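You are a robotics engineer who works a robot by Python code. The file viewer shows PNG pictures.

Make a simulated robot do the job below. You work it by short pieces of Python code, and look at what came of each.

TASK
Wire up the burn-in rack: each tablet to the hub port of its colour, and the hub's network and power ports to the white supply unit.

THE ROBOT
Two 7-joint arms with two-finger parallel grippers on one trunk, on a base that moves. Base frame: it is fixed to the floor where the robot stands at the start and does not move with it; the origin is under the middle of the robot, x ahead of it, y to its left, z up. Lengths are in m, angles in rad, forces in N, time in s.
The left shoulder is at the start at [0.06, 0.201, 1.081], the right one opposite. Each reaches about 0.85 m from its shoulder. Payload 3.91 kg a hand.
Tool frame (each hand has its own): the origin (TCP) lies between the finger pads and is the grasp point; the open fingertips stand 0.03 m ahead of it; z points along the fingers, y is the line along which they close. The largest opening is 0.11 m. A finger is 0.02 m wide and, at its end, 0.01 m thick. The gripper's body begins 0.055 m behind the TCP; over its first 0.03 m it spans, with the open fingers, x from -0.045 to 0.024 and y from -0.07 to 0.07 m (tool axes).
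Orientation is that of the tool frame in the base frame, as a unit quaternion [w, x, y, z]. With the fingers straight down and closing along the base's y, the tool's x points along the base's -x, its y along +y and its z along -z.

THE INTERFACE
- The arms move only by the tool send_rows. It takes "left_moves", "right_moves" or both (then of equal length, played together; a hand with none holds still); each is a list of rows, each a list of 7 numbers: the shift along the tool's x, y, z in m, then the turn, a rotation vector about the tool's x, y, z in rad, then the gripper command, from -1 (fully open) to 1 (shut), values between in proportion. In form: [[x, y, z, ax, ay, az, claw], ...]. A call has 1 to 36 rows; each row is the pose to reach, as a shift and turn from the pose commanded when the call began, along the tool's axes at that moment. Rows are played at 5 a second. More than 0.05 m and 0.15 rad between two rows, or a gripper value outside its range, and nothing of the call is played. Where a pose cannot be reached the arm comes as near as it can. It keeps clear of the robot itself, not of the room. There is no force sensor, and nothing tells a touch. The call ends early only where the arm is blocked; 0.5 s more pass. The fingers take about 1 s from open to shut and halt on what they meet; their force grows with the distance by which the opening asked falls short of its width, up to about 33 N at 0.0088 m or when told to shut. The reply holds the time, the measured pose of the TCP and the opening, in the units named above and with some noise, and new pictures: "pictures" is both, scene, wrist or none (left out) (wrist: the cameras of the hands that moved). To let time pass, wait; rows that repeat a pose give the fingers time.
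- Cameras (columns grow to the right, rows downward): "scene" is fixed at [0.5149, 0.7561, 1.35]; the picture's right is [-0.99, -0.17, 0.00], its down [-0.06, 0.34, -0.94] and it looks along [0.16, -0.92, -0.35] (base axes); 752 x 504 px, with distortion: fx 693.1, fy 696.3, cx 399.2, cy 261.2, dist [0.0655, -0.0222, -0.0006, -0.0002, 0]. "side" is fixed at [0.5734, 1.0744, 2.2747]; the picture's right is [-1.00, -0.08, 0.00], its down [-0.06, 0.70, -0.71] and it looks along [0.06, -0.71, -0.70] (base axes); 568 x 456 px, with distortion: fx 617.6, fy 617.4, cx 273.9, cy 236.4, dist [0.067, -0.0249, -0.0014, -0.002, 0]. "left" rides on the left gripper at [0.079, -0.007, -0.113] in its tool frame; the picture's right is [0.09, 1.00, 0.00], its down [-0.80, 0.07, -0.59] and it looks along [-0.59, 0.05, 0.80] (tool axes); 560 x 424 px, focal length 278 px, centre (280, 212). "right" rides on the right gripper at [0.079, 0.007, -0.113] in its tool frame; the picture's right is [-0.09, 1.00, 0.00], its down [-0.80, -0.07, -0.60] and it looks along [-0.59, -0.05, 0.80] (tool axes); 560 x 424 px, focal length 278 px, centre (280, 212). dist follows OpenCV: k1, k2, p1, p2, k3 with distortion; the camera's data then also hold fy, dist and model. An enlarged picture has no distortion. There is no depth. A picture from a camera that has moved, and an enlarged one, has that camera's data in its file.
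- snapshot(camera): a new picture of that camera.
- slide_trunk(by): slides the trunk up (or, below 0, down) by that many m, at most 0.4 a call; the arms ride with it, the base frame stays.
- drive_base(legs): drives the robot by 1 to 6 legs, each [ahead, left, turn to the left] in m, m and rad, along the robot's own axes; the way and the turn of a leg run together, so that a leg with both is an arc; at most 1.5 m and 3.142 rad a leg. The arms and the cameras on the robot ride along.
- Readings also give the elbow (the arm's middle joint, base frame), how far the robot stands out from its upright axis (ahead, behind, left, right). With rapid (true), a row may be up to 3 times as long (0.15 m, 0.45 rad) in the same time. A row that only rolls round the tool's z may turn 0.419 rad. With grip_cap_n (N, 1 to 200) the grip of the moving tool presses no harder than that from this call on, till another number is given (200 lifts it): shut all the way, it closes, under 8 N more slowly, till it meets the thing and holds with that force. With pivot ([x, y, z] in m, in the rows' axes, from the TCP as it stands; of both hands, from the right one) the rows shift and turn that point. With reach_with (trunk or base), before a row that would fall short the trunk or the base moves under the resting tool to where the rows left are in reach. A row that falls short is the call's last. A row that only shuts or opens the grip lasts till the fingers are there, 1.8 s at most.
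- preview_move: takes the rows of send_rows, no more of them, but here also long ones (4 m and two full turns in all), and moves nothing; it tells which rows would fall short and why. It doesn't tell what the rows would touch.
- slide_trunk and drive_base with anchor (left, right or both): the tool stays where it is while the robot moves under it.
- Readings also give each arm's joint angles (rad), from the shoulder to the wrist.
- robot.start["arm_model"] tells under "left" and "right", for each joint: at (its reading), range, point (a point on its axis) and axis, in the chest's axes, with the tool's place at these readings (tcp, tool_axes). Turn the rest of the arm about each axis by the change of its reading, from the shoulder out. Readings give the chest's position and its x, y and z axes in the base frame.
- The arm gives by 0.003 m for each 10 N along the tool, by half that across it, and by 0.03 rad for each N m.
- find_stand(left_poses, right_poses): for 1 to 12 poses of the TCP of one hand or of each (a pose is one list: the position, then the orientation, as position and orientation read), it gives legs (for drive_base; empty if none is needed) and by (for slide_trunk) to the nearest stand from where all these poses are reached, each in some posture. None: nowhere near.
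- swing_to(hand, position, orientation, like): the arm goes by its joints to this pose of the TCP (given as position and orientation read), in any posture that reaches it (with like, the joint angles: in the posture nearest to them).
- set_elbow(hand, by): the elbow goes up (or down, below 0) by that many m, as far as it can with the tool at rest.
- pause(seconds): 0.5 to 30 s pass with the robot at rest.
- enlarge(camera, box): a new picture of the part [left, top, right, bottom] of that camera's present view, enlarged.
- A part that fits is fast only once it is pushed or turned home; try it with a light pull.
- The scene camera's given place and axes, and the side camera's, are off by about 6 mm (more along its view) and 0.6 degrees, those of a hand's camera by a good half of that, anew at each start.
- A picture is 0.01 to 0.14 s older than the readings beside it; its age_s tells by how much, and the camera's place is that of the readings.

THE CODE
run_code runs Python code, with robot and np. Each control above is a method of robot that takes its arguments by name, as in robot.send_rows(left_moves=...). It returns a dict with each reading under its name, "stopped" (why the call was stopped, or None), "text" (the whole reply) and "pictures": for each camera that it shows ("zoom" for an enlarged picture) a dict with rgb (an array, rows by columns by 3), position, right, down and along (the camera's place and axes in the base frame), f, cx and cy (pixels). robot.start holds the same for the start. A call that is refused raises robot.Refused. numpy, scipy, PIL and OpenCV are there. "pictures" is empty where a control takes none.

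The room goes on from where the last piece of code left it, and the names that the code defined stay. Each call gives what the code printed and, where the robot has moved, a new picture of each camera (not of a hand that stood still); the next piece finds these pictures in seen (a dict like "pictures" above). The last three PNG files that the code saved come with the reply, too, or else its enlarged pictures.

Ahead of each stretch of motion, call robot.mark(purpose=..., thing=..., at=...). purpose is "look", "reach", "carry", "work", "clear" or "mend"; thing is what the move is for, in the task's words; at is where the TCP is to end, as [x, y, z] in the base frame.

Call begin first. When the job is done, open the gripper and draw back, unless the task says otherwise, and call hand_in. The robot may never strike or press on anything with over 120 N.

Request:
begin()

```text
The code runs in /workdir/runs/start0.
time_s: 0.0
left_position: [0.4246, 0.3253, 1.1193]
left_orientation: [-0.001, 0.001, 1.0, 0.001]
left_grip_width: 0.1099
left_joint angles: [0.021, 0.176, -0.086, 1.59, -0.342, 1.351, -0.031]
left_elbow: [0.1224, 0.3191, 1.3962]
right_position: [0.3271, -0.3037, 1.171]
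right_orientation: [-0.001, 0.0, 1.0, 0.0]
right_grip_width: 0.11
right_joint angles: [0.309, -0.143, 0.288, 1.777, -0.309, 1.497, -0.002]
right_elbow: [0.0157, -0.3003, 1.3976]
trunk travel left (down, up): [-0.525, 0.065]
robot x, y, heading: [0.0028, 0.0001, -0.001]
stands out: [0.47, 0.287, 0.396, 0.373]
chest position: [0.0004, 0.0005, 1.0809]
chest axes: [[1.0, 0.0, -0.0011], [0.0, 1.0, -0.0001], [0.0011, 0.0001, 1.0]]
at 0 s; pictures: scene, right, left, side
```

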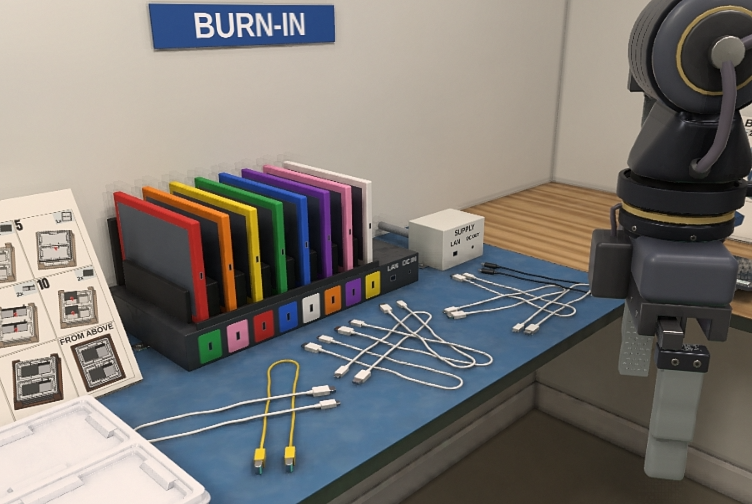

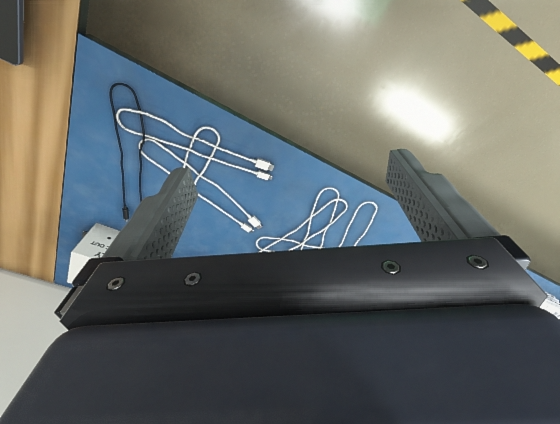

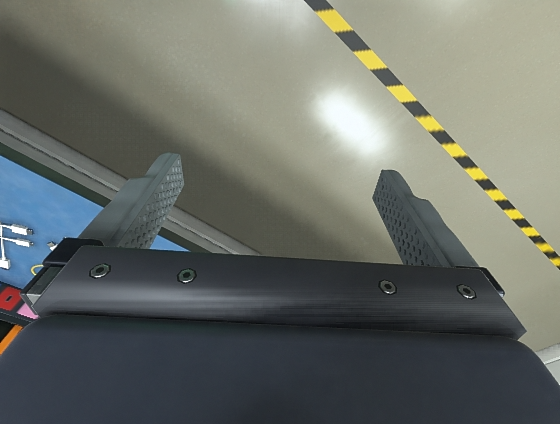

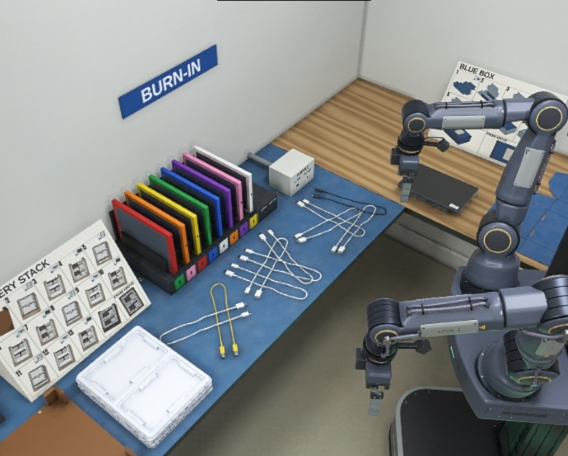

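```python
import numpy as np, cv2, os, json
from PIL import Image
print(robot.start.keys())
for k,v in robot.start['pictures'].items():
    print(k,{a:(b if a!='rgb' else b.shape) for a,b in v.items()})
print(robot.start['arm_model'])
print(robot.start['text'])
z=robot.enlarge(camera='scene',box=[90,150,330,380]); print(z['text']); print({a:(b if a!='rgb' else b.shape) for a,b in z['pictures']['zoom'].items()})
z=robot.enlarge(camera='scene',box=[280,150,520,330])
z=robot.enlarge(camera='scene',box=[280,280,520,420])
```

```text
dict_keys(['stopped', 'text', 'time_s', 'left_position', 'left_orientation', 'left_grip_width', 'left_joint angles', 'left_elbow', 'right_position', 'right_orientation', 'right_grip_width', 'right_joint angles', 'right_elbow', 'trunk travel left (down, up)', 'robot x, y, heading', 'stands out', 'chest position', 'chest axes', 'pictures', 'arm_model'])
scene {'position': array([0.5149, 0.7561, 1.35  ]), 'right': array([-0.986 , -0.1665,  0.    ]), 'down': array([-0.0579,  0.343 , -0.9376]), 'along': array([ 0.1561, -0.9245, -0.3478]), 'f': 693.1, 'cx': 399.2, 'cy': 261.2, 'fy': 696.3, 'dist': array([ 0.0655, -0.0222, -0.0006, -0.0002,  0.    ]), 'model': 'radial', 'age_s': 0.088, 'rgb': (504, 752, 3)}
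right {'position': array([ 0.2474, -0.2945,  1.2852]), 'right': array([ 8.860e-02,  9.961e-01, -7.000e-04]), 'down': array([ 0.8013, -0.0708,  0.5942]), 'along': array([ 0.5917, -0.0532, -0.8044]), 'f': 278.1, 'cx': 280.0, 'cy': 212.0, 'age_s': 0.084, 'rgb': (424, 560, 3)}
left {'position': array([0.345 , 0.3196, 1.231 ]), 'right': array([-8.990e-02,  9.959e-01, -1.000e-04]), 'down': array([0.8016, 0.0724, 0.5934]), 'along': array([ 0.591 ,  0.0533, -0.8048]), 'f': 278.1, 'cx': 280.0, 'cy': 212.0, 'age_s': 0.071, 'rgb': (424, 560, 3)}
side {'position': array([0.5734, 1.0744, 2.2747]), 'right': array([-0.9969, -0.0791,  0.    ]), 'down': array([-0.0556,  0.7006, -0.7114]), 'along': array([ 0.0563, -0.7092, -0.7028]), 'f': 617.6, 'cx': 273.9, 'cy': 236.4, 'fy': 617.4, 'dist': array([ 0.067 , -0.0249, -0.0014, -0.002 ,  0.    ]), 'model': 'radial', 'age_s': 0.093, 'rgb': (456, 568, 3)}
{'left': {'at': [0.02025, 0.17715, -0.08465, 1.58999, -0.34174, 1.35054, -0.03229], 'range': [[-2.25147, 2.25147], [-1.46608, 2.05949], [-2.56563, 2.56563], [0.03491, 2.6529], [-2.86234, 2.86234], [-2.00713, 2.00713], [-3.00197, 3.00197]], 'point': [[0.059, 0.1462, -0.1509], [0.0588, 0.2014, 0.0003], [0.0766, 0.2359, 0.094], [0.118, 0.3166, 0.3125], [0.2154, 0.3197, 0.2908], [0.4224, 0.3264, 0.2447], [0.4225, 0.3264, 0.1747]], 'axis': [[-0.0011, 0.3429, 0.9394], [-0.0199, 0.9392, -0.3428], [-0.1752, -0.3408, -0.9237], [-0.1031, 0.9394, -0.3271], [-0.9756, -0.0314, 0.2173], [-0.0322, 0.9995, 0.0], [-0.0012, -0.0001, 1.0]], 'slides': [False, False, False, False, False, False, False], 'tcp': [0.4226, 0.3264, 0.0397], 'tool_axes': [[-1.0, 0.0001, -0.0012], [0.0001, 1.0, 0.0001], [0.0012, 0.0001, -1.0]]}, 'right': {'at': [0.30962, -0.14399, 0.28746, 1.77692, -0.30962, 1.49732, -0.00244], 'range':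 [[-2.25147, 2.25147], [-1.46608, 2.05949], [-2.56563, 2.56563], [0.03491, 2.6529], [-2.86234, 2.86234], [-2.00713, 2.00713], [-3.00197, 3.00197]], 'point': [[0.059, -0.1463, -0.1509], [0.0588, -0.2015, 0.0003], [0.0448, -0.2317, 0.0961], [0.0123, -0.3023, 0.3195], [0.1118, -0.3026, 0.3123], [0.3235, -0.3032, 0.297], [0.3235, -0.3032, 0.227]], 'axis': [[0.0011, 0.343, -0.9394], [0.3044, 0.8947, 0.327], [-0.1377, -0.2983, 0.9445], [0.0247, 0.9522, 0.3044], [0.9974, -0.0028, -0.0722], [0.0029, 1.0, 0.0004], [0.0012, 0.0005, -1.0]], 'slides': [False, False, False, False, False, False, False], 'tcp': [0.3237, -0.3031, 0.092], 'tool_axes': [[-1.0, 0.0005, -0.0012], [0.0005, 1.0, 0.0004], [0.0012, 0.0005, -1.0]]}}
time_s: 0.0
left_position: [0.4246, 0.3253, 1.1193]
left_orientation: [-0.001, 0.001, 1.0, 0.001]
left_grip_width: 0.1099
left_joint angles: [0.021, 0.176, -0.086, 1.59, -0.342, 1.351, -0.031]
left_elbow: [0.1224, 0.3191, 1.3962]
right_position: [0.3271, -0.3037, 1.171]
right_orientation: [-0.001, 0.0, 1.0, 0.0]
right_grip_width: 0.11
right_joint angles: [0.309, -0.143, 0.288, 1.777, -0.309, 1.497, -0.002]
right_elbow: [0.0157, -0.3003, 1.3976]
trunk travel left (down, up): [-0.525, 0.065]
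robot x, y, heading: [0.0028, 0.0001, -0.001]
stands out: [0.47, 0.287, 0.396, 0.373]
chest position: [0.0004, 0.0005, 1.0809]
chest axes: [[1.0, 0.0, -0.0011], [0.0, 1.0, -0.0001], [0.0011, 0.0001, 1.0]]
2.20 times; it has an f, cx and cy of its own
{'position': array([0.5149, 0.7561, 1.35  ]), 'right': array([-0.986 , -0.1665,  0.    ]), 'down': array([-0.0579,  0.343 , -0.9376]), 'along': array([ 0.1561, -0.9245, -0.3478]), 'f': 1527.7, 'cx': 788.6, 'cy': 243.3, 'age_s': 0.088, 'rgb': (503, 752, 3)}
at 0 s; pictures: 002_zoom.png, 003_zoom.png, 004_zoom.png
```

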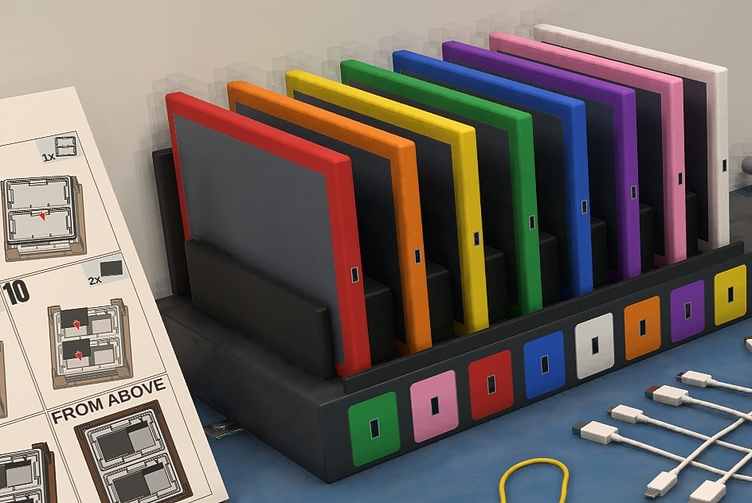

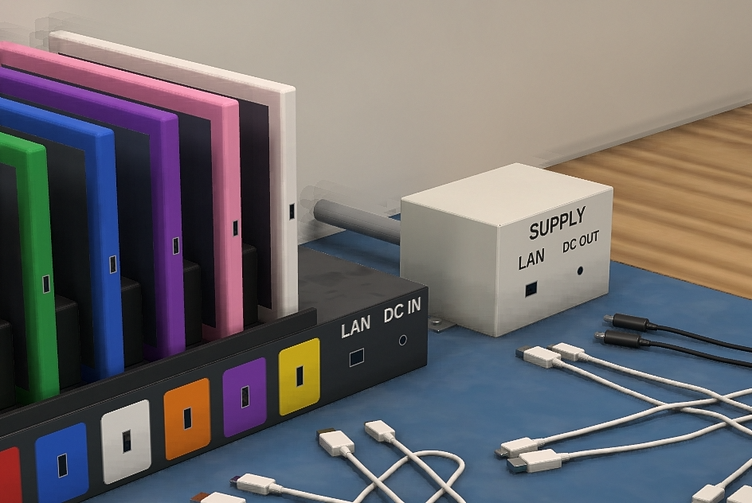

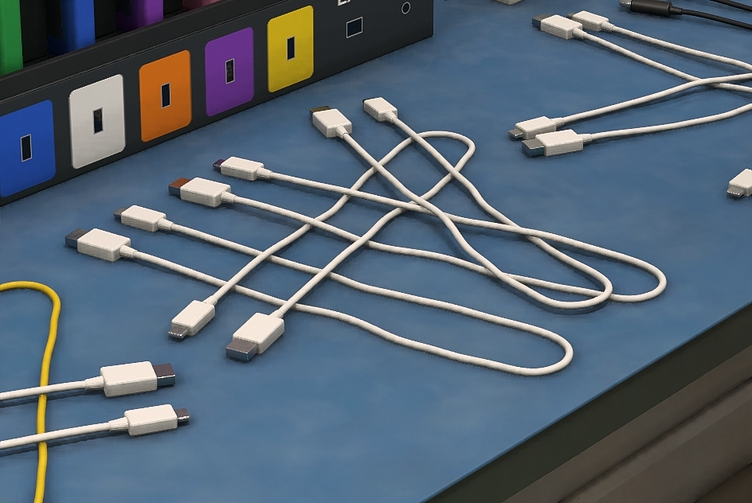

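```python
z=robot.enlarge(camera='scene',box=[430,240,620,350])
z=robot.enlarge(camera='scene',box=[120,345,360,490])
z=robot.enlarge(camera='side',box=[140,170,400,380])
```

```text
at 0 s; pictures: 005_zoom.png, 006_zoom.png, 007_zoom.png
```

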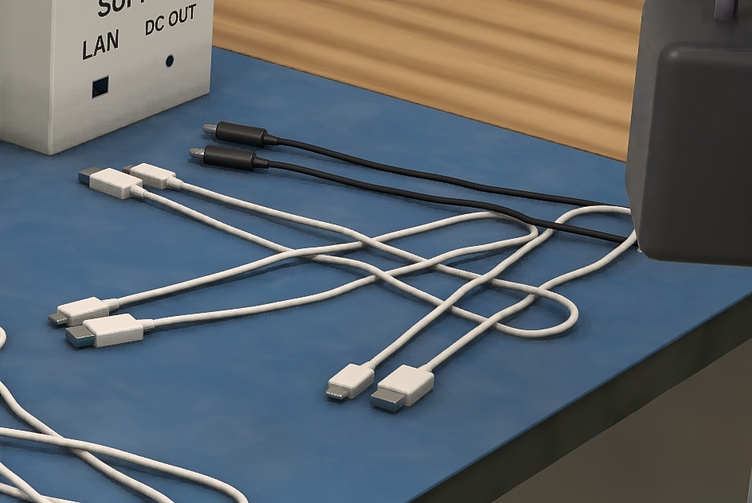

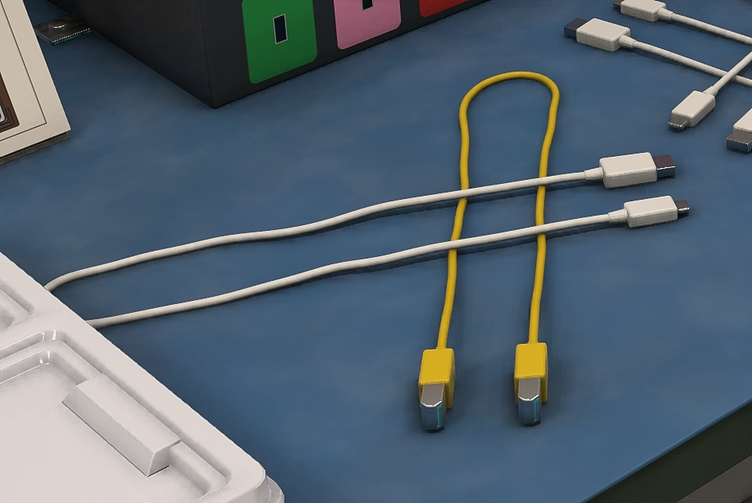

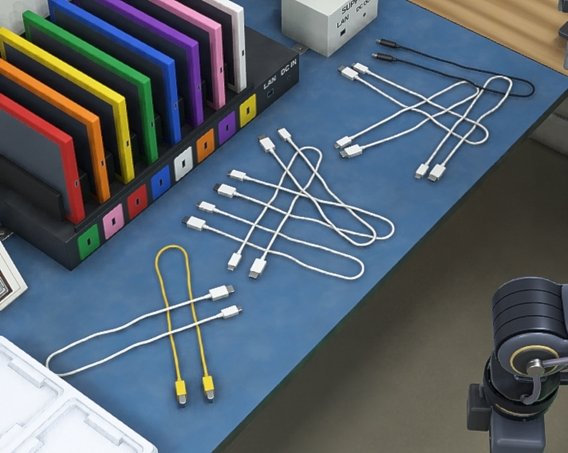

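```python
z=robot.enlarge(camera='side',box=[280,170,400,266])
z=robot.enlarge(camera='side',box=[212,220,332,316])
z=robot.enlarge(camera='side',box=[145,272,265,368])
print(os.listdir('.'))
```

```text
['now.json', '.link', '.new', '.mark', '.shown', 'printed.txt', 'pics']
at 0 s; pictures: 008_zoom.png, 009_zoom.png, 010_zoom.png
```

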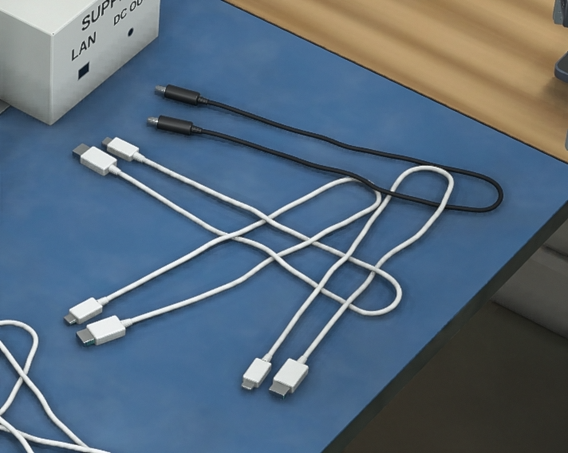

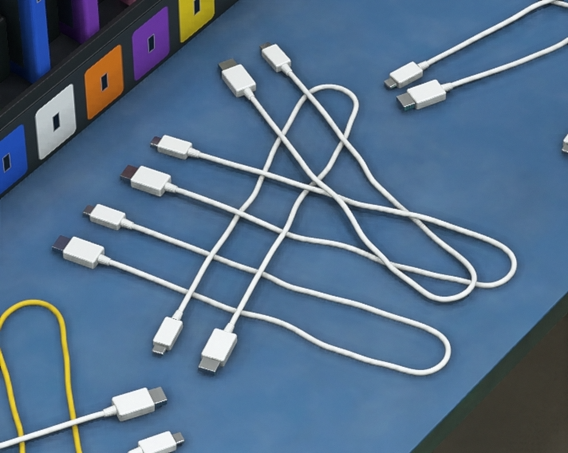

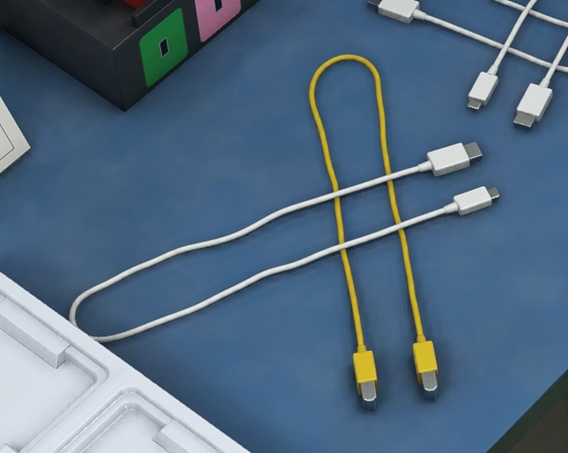

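```python
z=robot.enlarge(camera='scene',box=[185,290,310,374])
z=robot.enlarge(camera='scene',box=[295,245,420,329])
z=robot.enlarge(camera='scene',box=[380,205,505,289])
print(os.listdir('pics'))
```

```text
['011_zoom.png', '001_scene.png', '001_right.png', '007_zoom.json', '012_zoom.json', '004_zoom.png', '013_zoom.json', '008_zoom.png', '000_scene.png', '003_zoom.json', '005_zoom.png', '000_left.json', '001_right.json', '000_left.png', '002_zoom.json', '000_scene.json', '012_zoom.png', '011_zoom.json', '007_zoom.png', '001_side.png', '001_side.json', '010_zoom.json', '008_zoom.json', '009_zoom.png', '000_right.png', '001_left.png', '001_left.json', '006_zoom.json', '006_zoom.png', '004_zoom.json', '000_side.json', '010_zoom.png', '013_zoom.png', '003_zoom.png', '009_zoom.json', '002_zoom.png', '005_zoom.json', '001_scene.json', '000_right.json', '000_side.png']
at 0 s; pictures: 011_zoom.png, 012_zoom.png, 013_zoom.png
```

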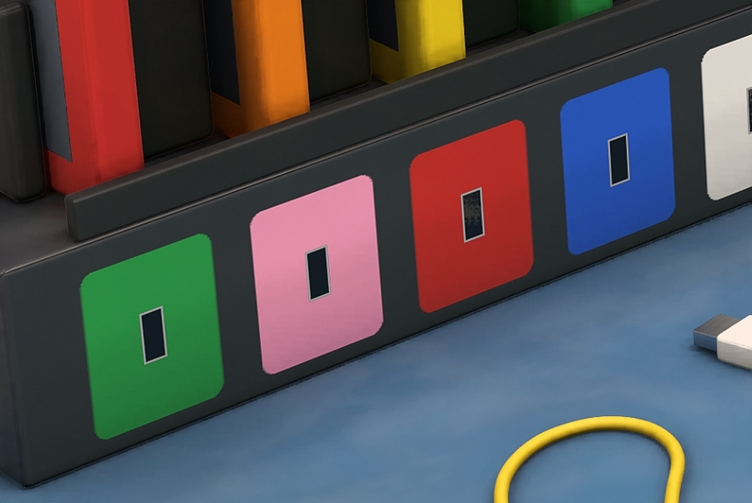

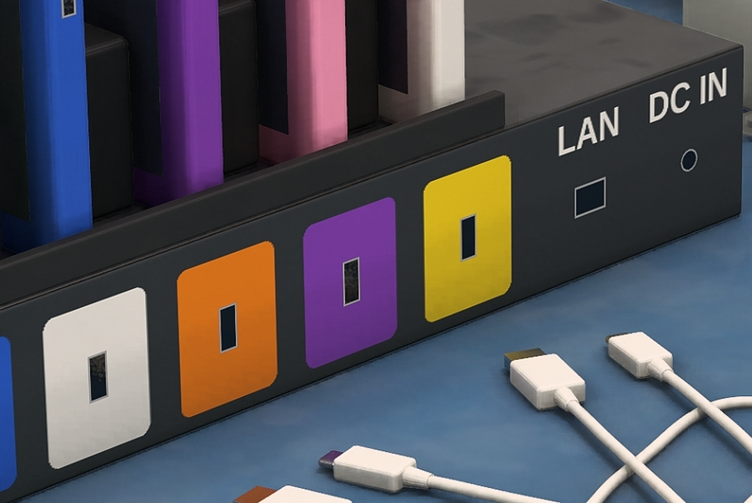

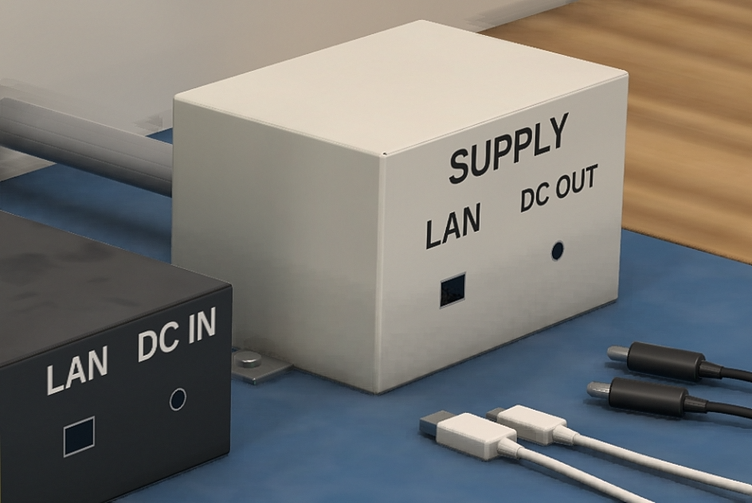

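```python
z=robot.enlarge(camera='scene',box=[185,225,310,309])
z=robot.enlarge(camera='scene',box=[280,190,405,274])
z=robot.enlarge(camera='scene',box=[230,420,330,487])
```

```text
at 0 s; pictures: 014_zoom.png, 015_zoom.png, 016_zoom.png
```

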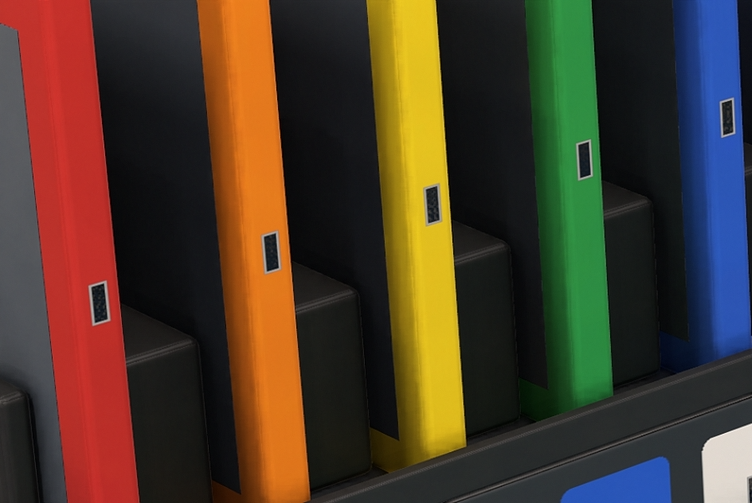

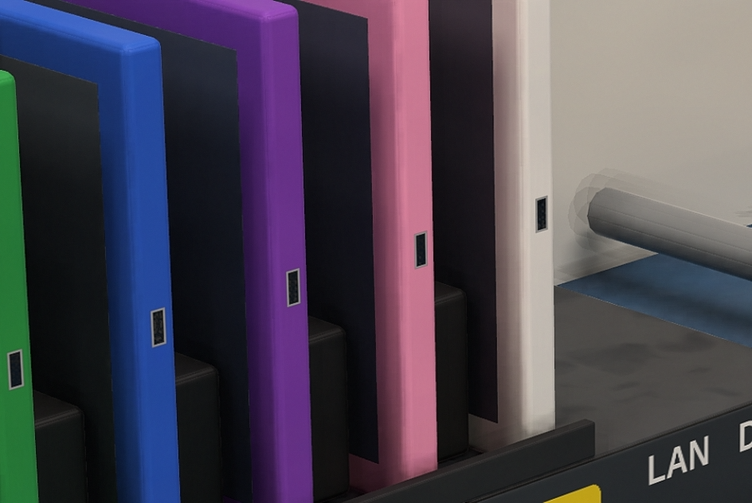

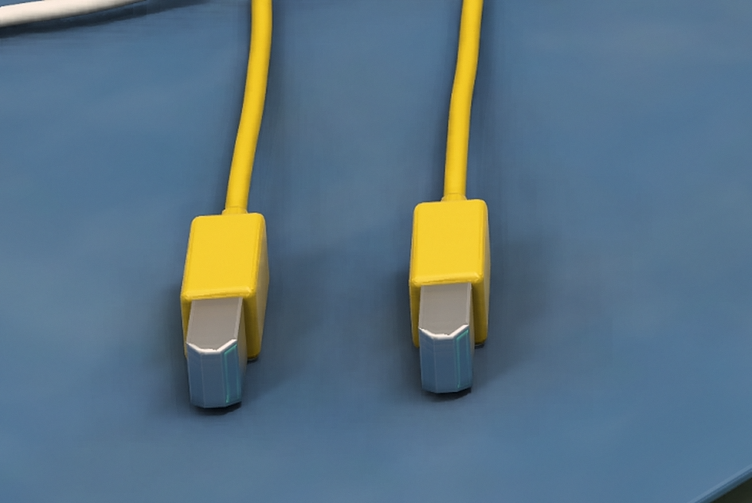

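```python
print(open('pics/016_zoom.json').read())
z=robot.enlarge(camera='side',box=[160,225,255,301])
z=robot.enlarge(camera='side',box=[205,170,300,246])
z=robot.enlarge(camera='side',box=[250,135,345,211])
```

```text
{"position": [0.5149, 0.7561, 1.35], "right": [-0.986, -0.1665, 0.0], "down": [-0.0579, 0.343, -0.9376], "along": [0.1561, -0.9245, -0.3478], "f": 5248.9, "cx": 1272.5, "cy": -1188.6, "age_s": 0.088}
at 0 s; pictures: 017_zoom.png, 018_zoom.png, 019_zoom.png
```

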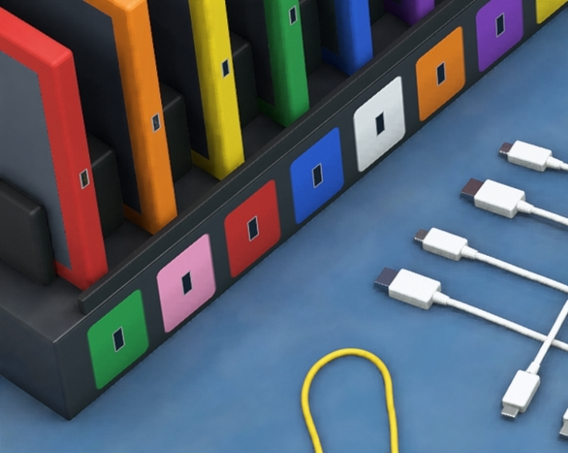

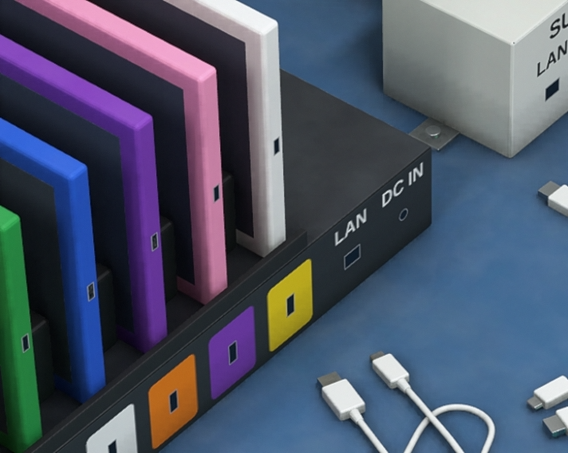

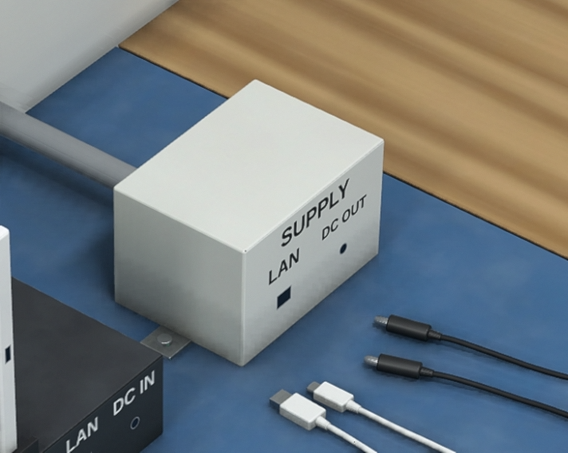

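```python
from scipy.spatial.transform import Rotation as Rot
from scipy.optimize import least_squares
np.set_printoptions(precision=4,suppress=True,linewidth=160)
def cam(n):
    import glob
    f=glob.glob('pics/%03d_zoom.json'%n)[0] if isinstance(n,int) else 'pics/%s.json'%n
    d=json.load(open(f)); 
    for k in ['position','right','down','along']: d[k]=np.array(d[k],float)
    d['rgb']=np.array(Image.open(f.replace('.json','.png')).convert('RGB'))
    return d
def ray(c,u,v):
    if 'dist' in c:
        K=np.array([[c['f'],0,c['cx']],[0,c.get('fy',c['f']),c['cy']],[0,0,1]])
        x,y=cv2.undistortPoints(np.array([[[u,v]]],float),K,np.array(c['dist'],float))[0,0]
    else:
        x=(u-c['cx'])/c['f']; y=(v-c['cy'])/c['f']
    d=np.array(c['along'])+x*np.array(c['right'])+y*np.array(c['down'])
    return np.array(c['position']),d/np.linalg.norm(d)
def proj(c,P):
    P=np.atleast_2d(P)-c['position']
    z=P@c['along']; x=P@c['right']/z; y=P@c['down']/z
    if 'dist' in c:
        k1,k2,p1,p2,k3=c['dist']; r2=x*x+y*y; s=1+k1*r2+k2*r2*r2+k3*r2**3
        x,y=x*s+2*p1*x*y+p2*(r2+2*x*x), y*s+p1*(r2+2*y*y)+2*p2*x*y
    return np.squeeze(np.c_[c['f']*x+c['cx'],c.get('fy',c['f'])*y+c['cy']])
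def tri(*rays):
    A=np.zeros((3,3));b=np.zeros(3)
    for o,d in rays:
        M=np.eye(3)-np.outer(d,d);A+=M;b+=M@o
    p=np.linalg.solve(A,b)
    return p,[float(np.linalg.norm(np.cross(p-o,d))) for o,d in rays]
def onz(r,z):
    o,d=r; return o+d*(z-o[2])/d[2]
obs={
'h_green':((11,153,335),(17,118,339)),
'h_pink':((11,317.5,272),(17,186.5,283)),
'h_red':((11,472.5,214),(17,253,228)),
'h_blue':((11,619,160),(17,317.5,175)),
'h_white':((12,97.5,376.5),(17,380,123)),
'h_orange':((12,228.5,328),(17,440.5,73.5)),
'h_purple':((12,351,281),(18,233,352)),
'h_yellow':((12,468.5,236.5),(18,290.5,305)),
'h_lan':((12,590,197),(18,352,257)),
'h_dc':((12,689,160),(18,403.5,214.5)),
's_lan':((13,453,290),(19,283.5,297)),
's_dc':((13,557.5,251),(19,343.5,248.5)),
't_red':((14,99,303),(17,84.5,178.5)),
't_orange':((14,271,252),(17,155.5,122.5)),
't_yellow':((14,433,204.5),(17,225.5,68)),
't_green':((14,584.5,160),(17,293.5,15.5)),
't_blue':((15,158,327.5),(18,91,291)),
't_purple':((15,293.5,287.5),(18,154.5,241.5)),
't_pink':((15,421,249.5),(18,216.5,193)),
't_white':((15,541.5,214.5),(18,277,146)),
'hub_bl':((11,26,486),(17,70,419)),
'hub_br':((12,741,213),(18,431,224)),
'hub_tr':((12,742,47),(18,431,149)),
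'sup_bl':((13,378,394),(19,243,367)),
'sup_tl':((13,384,154),(19,246,251)),
'sup_tr':((13,629,72),(19,384,141)),
'sup_br':((13,618,299),(19,378,254)),
'sup_tbl':((13,174,96),(19,114,188)),
}
P0={}
for k,(a,b) in obs.items():
    p,e=tri(ray(cam(a[0]),*a[1:]),ray(cam(b[0]),*b[1:])); P0[k]=p
    print(k,p,np.round(e,4))
```

```text
h_green [ 0.9561 -0.134   0.8601] [0.001 0.001]
h_pink [ 0.9281 -0.1742  0.8605] [0.0011 0.0011]
h_red [ 0.9005 -0.2157  0.8599] [0.0013 0.0013]
h_blue [ 0.8728 -0.2571  0.8591] [0.0014 0.0014]
h_white [ 0.8452 -0.2983  0.8589] [0.0016 0.0016]
h_orange [ 0.8174 -0.3391  0.8585] [0.0014 0.0014]
h_purple [ 0.7897 -0.3805  0.8583] [0.0018 0.0018]
h_yellow [ 0.7617 -0.4208  0.8584] [0.0017 0.0017]
h_lan [ 0.7313 -0.4661  0.8558] [0.0018 0.0018]
h_dc [ 0.7052 -0.5052  0.8552] [0.0019 0.0019]
s_lan [ 0.6259 -0.624   0.856 ] [0.0019 0.0019]
s_dc [ 0.5924 -0.673   0.8556] [0.0022 0.0022]
t_red [ 0.9614 -0.139   0.9727] [0.0009 0.0009]
t_orange [ 0.9338 -0.18    0.9725] [0.0008 0.0008]
t_yellow [ 0.9058 -0.221   0.9722] [0.001 0.001]
t_green [ 0.8778 -0.2616  0.9721] [0.0012 0.0012]
t_blue [ 0.8505 -0.3039  0.9714] [0.0013 0.0013]
t_purple [ 0.8226 -0.3446  0.9712] [0.0012 0.0012]
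t_pink [ 0.7947 -0.3855  0.9711] [0.0013 0.0013]
t_white [ 0.7669 -0.4266  0.9706] [0.0015 0.0015]
hub_bl [ 0.9781 -0.1022  0.8325] [0.0014 0.0014]
hub_br [ 0.6909 -0.5281  0.8283] [0.0019 0.0019]
hub_tr [ 0.691  -0.5263  0.8879] [0.0019 0.0019]
sup_bl [ 0.6478 -0.5901  0.8284] [0.0022 0.0022]
sup_tl [ 0.648  -0.5933  0.9147] [0.0022 0.0022]
sup_tr [ 0.5712 -0.7042  0.9146] [0.0019 0.0019]
sup_br [ 0.5712 -0.7042  0.8274] [0.0022 0.0022]
sup_tbl [ 0.7287 -0.6446  0.9156] [0.0017 0.0017]
at 0 s; pictures: none, as the robot has not moved
```

```python
hs=np.array([P0[k] for k in P0 if k[0]=='h' and k[1]=='_']+[P0['s_lan'],P0['s_dc']])
u,s,vt=np.linalg.svd(hs[:,:2]-hs[:,:2].mean(0)); d=vt[0]*np.sign(vt[0][1])
TH=np.arctan2(-d[0],d[1]); print('heading',TH,np.degrees(TH))
RW=Rot.from_euler('z',TH).as_matrix()
toW=lambda p: np.asarray(p)@RW
toB=lambda p: np.asarray(p)@RW.T
for k in P0: print(k,toW(P0[k]))
def topdown(cams,X0,X1,Y0,Y1,z,res=0.001,grid=0.05):
    H=int((X1-X0)/res);Wd=int((Y1-Y0)/res)
    X,Y=np.meshgrid(X1-(np.arange(H)+.5)*res,Y1-(np.arange(Wd)+.5)*res,indexing='ij')
    P=toB(np.c_[X.ravel(),Y.ravel(),np.full(X.size,z)])
    out=np.zeros((H,Wd,3),np.uint8)
    for c in cams:
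        uv=proj(c,P).astype(np.float32).reshape(H,Wd,2)
        im=cv2.remap(c['rgb'],uv[...,0],uv[...,1],cv2.INTER_CUBIC)
        m=(uv[...,0]>=1)&(uv[...,0]<c['rgb'].shape[1]-2)&(uv[...,1]>=1)&(uv[...,1]<c['rgb'].shape[0]-2)&(((P-c['position'])@c['along']).reshape(H,Wd)>0)
        out[m]=im[m]
    if grid:
        for x in np.arange(np.ceil(X0/grid)*grid,X1,grid):
            r=int((X1-x)/res); cv2.line(out,(0,r),(8,r),(255,255,0),1); cv2.putText(out,'%.2f'%x,(10,r+4),0,0.38,(255,255,0),1)
            for y in np.arange(np.ceil(Y0/grid)*grid,Y1,grid):
                cv2.circle(out,(int((Y1-y)/res),r),1,(255,60,60),-1)
        for y in np.arange(np.ceil(Y0/grid)*grid,Y1,grid):
            cc=int((Y1-y)/res); cv2.line(out,(cc,H-8),(cc,H),(255,255,0),1); cv2.putText(out,'%.2f'%y,(cc-15,H-11),0,0.38,(255,255,0),1)
    return out
im=topdown([cam('001_side'),cam(7),cam(8),cam(9),cam(10)],0.40,0.95,-0.45,0.85,0.833,res=0.001)
Image.fromarray(im).save('td.png')
im=topdown([cam('001_side')],-0.6,1.2,-1.2,1.2,0.0,res=0.003,grid=0.2)
Image.fromarray(im).save('td2.png')
```

```text
heading -0.5930892714741114 -33.98151212995531
h_green [0.8677 0.4233 0.8601]
h_pink [0.8669 0.3743 0.8605]
h_red [0.8672 0.3245 0.8599]
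h_blue [0.8675 0.2746 0.8591]
h_white [0.8676 0.225  0.8589]
h_orange [0.8674 0.1756 0.8585]
h_purple [0.8675 0.1258 0.8583]
h_yellow [0.8668 0.0768 0.8584]
h_lan [0.8669 0.0223 0.8558]
h_dc [ 0.8671 -0.0248  0.8552]
s_lan [ 0.8678 -0.1676  0.856 ]
s_dc [ 0.8674 -0.227   0.8556]
t_red [0.8749 0.4221 0.9727]
t_orange [0.8749 0.3726 0.9725]
t_yellow [0.8746 0.323  0.9722]
t_green [0.8741 0.2737 0.9721]
t_blue [0.8751 0.2234 0.9714]
t_purple [0.8747 0.174  0.9712]
t_pink [0.8745 0.1246 0.9711]
t_white [0.8744 0.0749 0.9706]
hub_bl [0.8681 0.462  0.8325]
hub_br [ 0.8681 -0.0518  0.8283]
hub_tr [ 0.8671 -0.0502  0.8879]
sup_bl [ 0.867  -0.1273  0.8284]
sup_tl [ 0.8689 -0.1298  0.9147]
sup_tr [ 0.8673 -0.2647  0.9146]
sup_br [ 0.8673 -0.2646  0.8274]
sup_tbl [ 0.9645 -0.1272  0.9156]
at 0 s; pictures: td.png, td2.png
```

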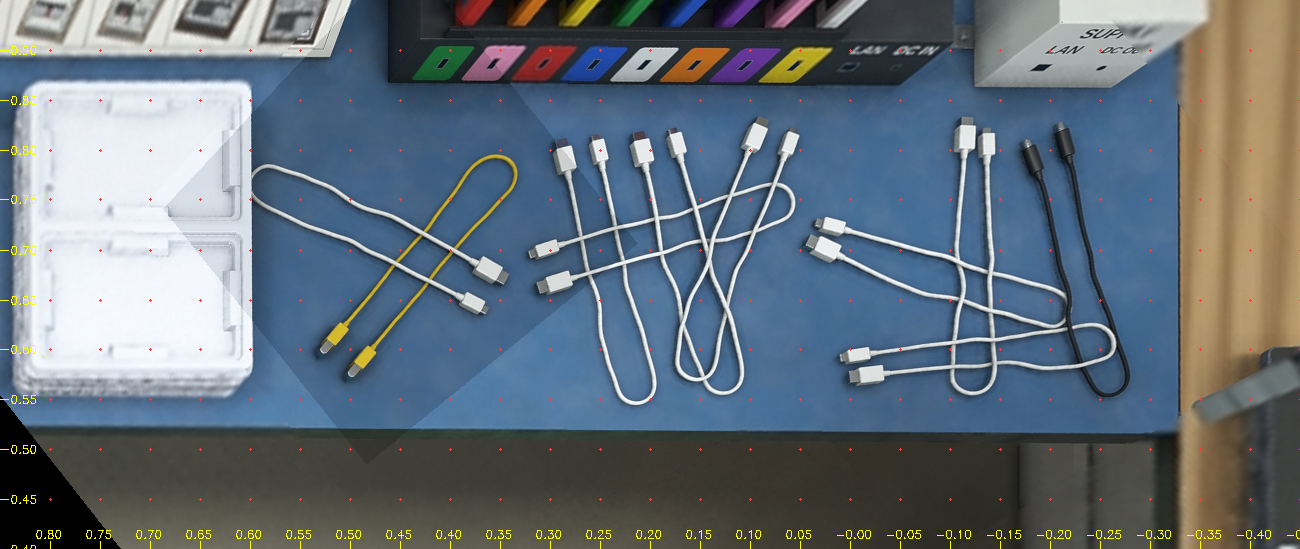

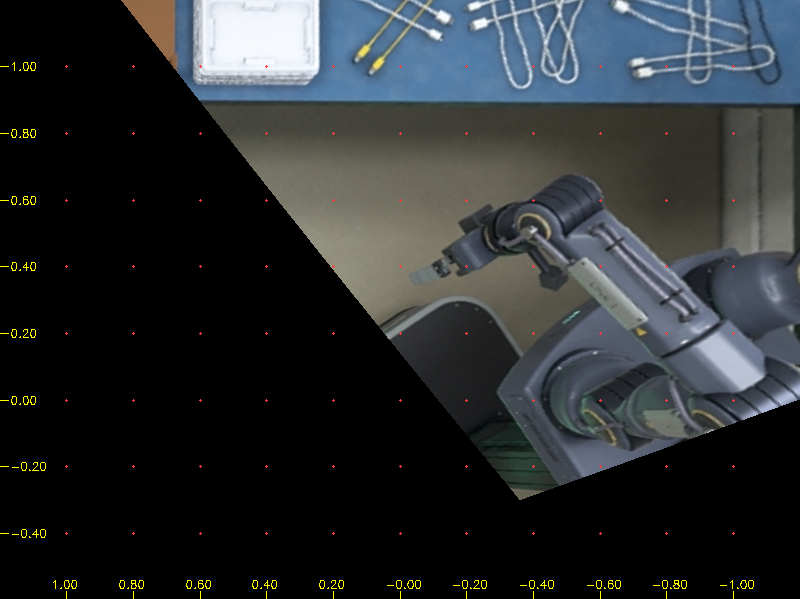

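```python
z=robot.enlarge(camera='scene',box=[325,300,450,384])
z=robot.enlarge(camera='scene',box=[485,265,610,349])
z=robot.enlarge(camera='scene',box=[395,325,520,409])
```

```text
at 0 s; pictures: 020_zoom.png, 021_zoom.png, 022_zoom.png
```

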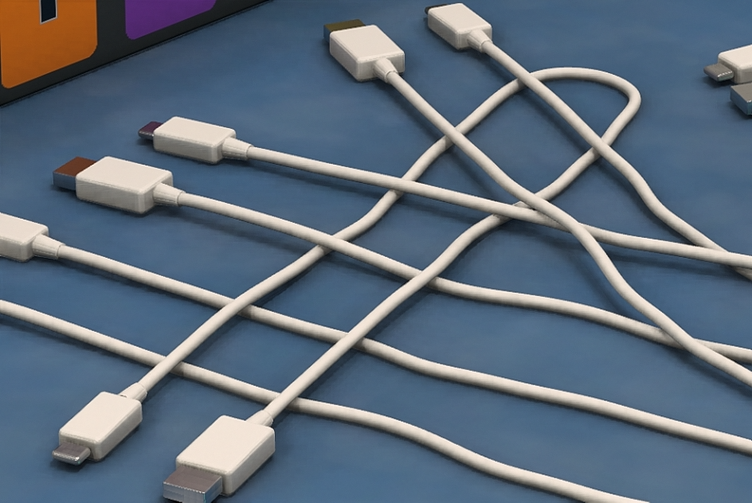

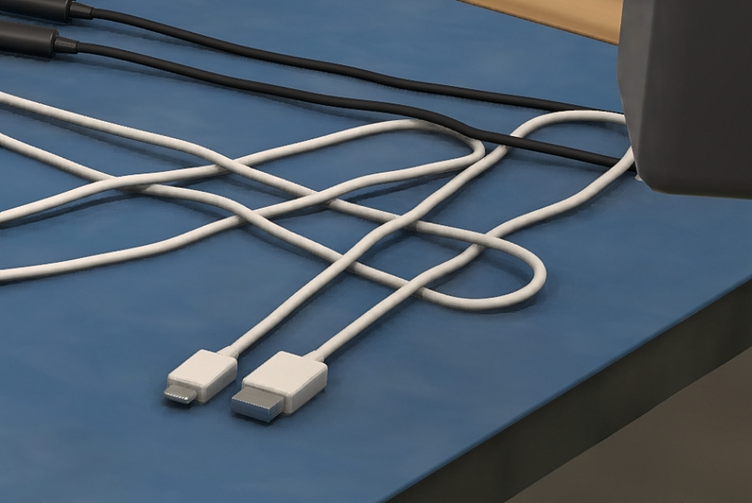

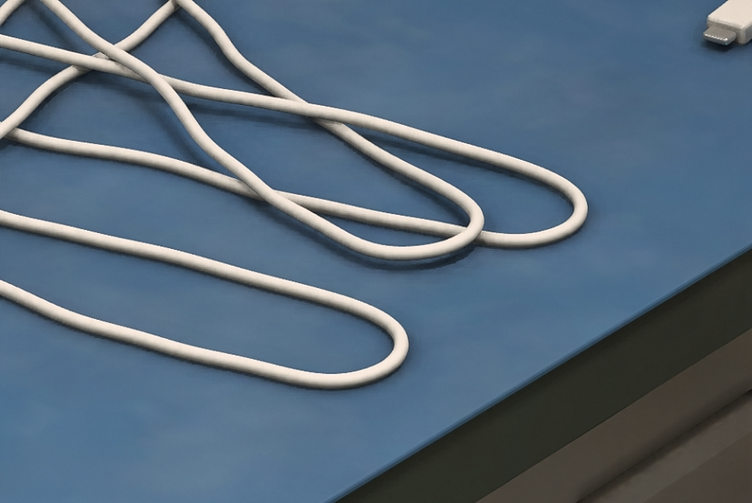

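```python
st=robot.start
sc=cam('001_scene'); sd=cam('001_side')
def quat2R(q): return Rot.from_quat([q[1],q[2],q[3],q[0]]).as_matrix()
def R2quat(R):
    q=Rot.from_matrix(R).as_quat(); return [q[3],q[0],q[1],q[2]]
pL=np.array(st['left_position']);RL=quat2R(st['left_orientation'])
print(st['left_position'],st['left_orientation'])
for nm,l in [('tcp',[0,0,0]),('cam',[.079,-.007,-.113]),('tip+',[0,.055,.03]),('tip-',[0,-.055,.03]),('b',[-.045,.07,-.055]),('b2',[.024,.07,-.055]),('j6',[0,0,-.205])]:
    print(nm,proj(sc,pL+RL@l),proj(sd,pL+RL@l))
z=robot.enlarge(camera='scene',box=[500,290,752,500])
z=robot.enlarge(camera='side',box=[320,310,440,420])
z=robot.enlarge(camera='side',box=[360,110,470,210])
```

```text
[0.4246, 0.3253, 1.1193] [-0.001, 0.001, 1.0, 0.001]
tcp [641.1945 372.7031] [370.2067 378.1112]
cam [802.8366 209.9879] [415.3441 347.0549]
tip+ [649.9783 461.7507] [369.5555 408.4273]
tip- [625.1897 372.1685] [368.0156 364.355 ]
b [586.969  339.6281] [351.7034 391.44  ]
b2 [720.7124 349.827 ] [386.2874 393.991 ]
j6 [686.0925  47.9897] [381.5067 319.0796]
at 0 s; pictures: 023_zoom.png, 024_zoom.png, 025_zoom.png
```

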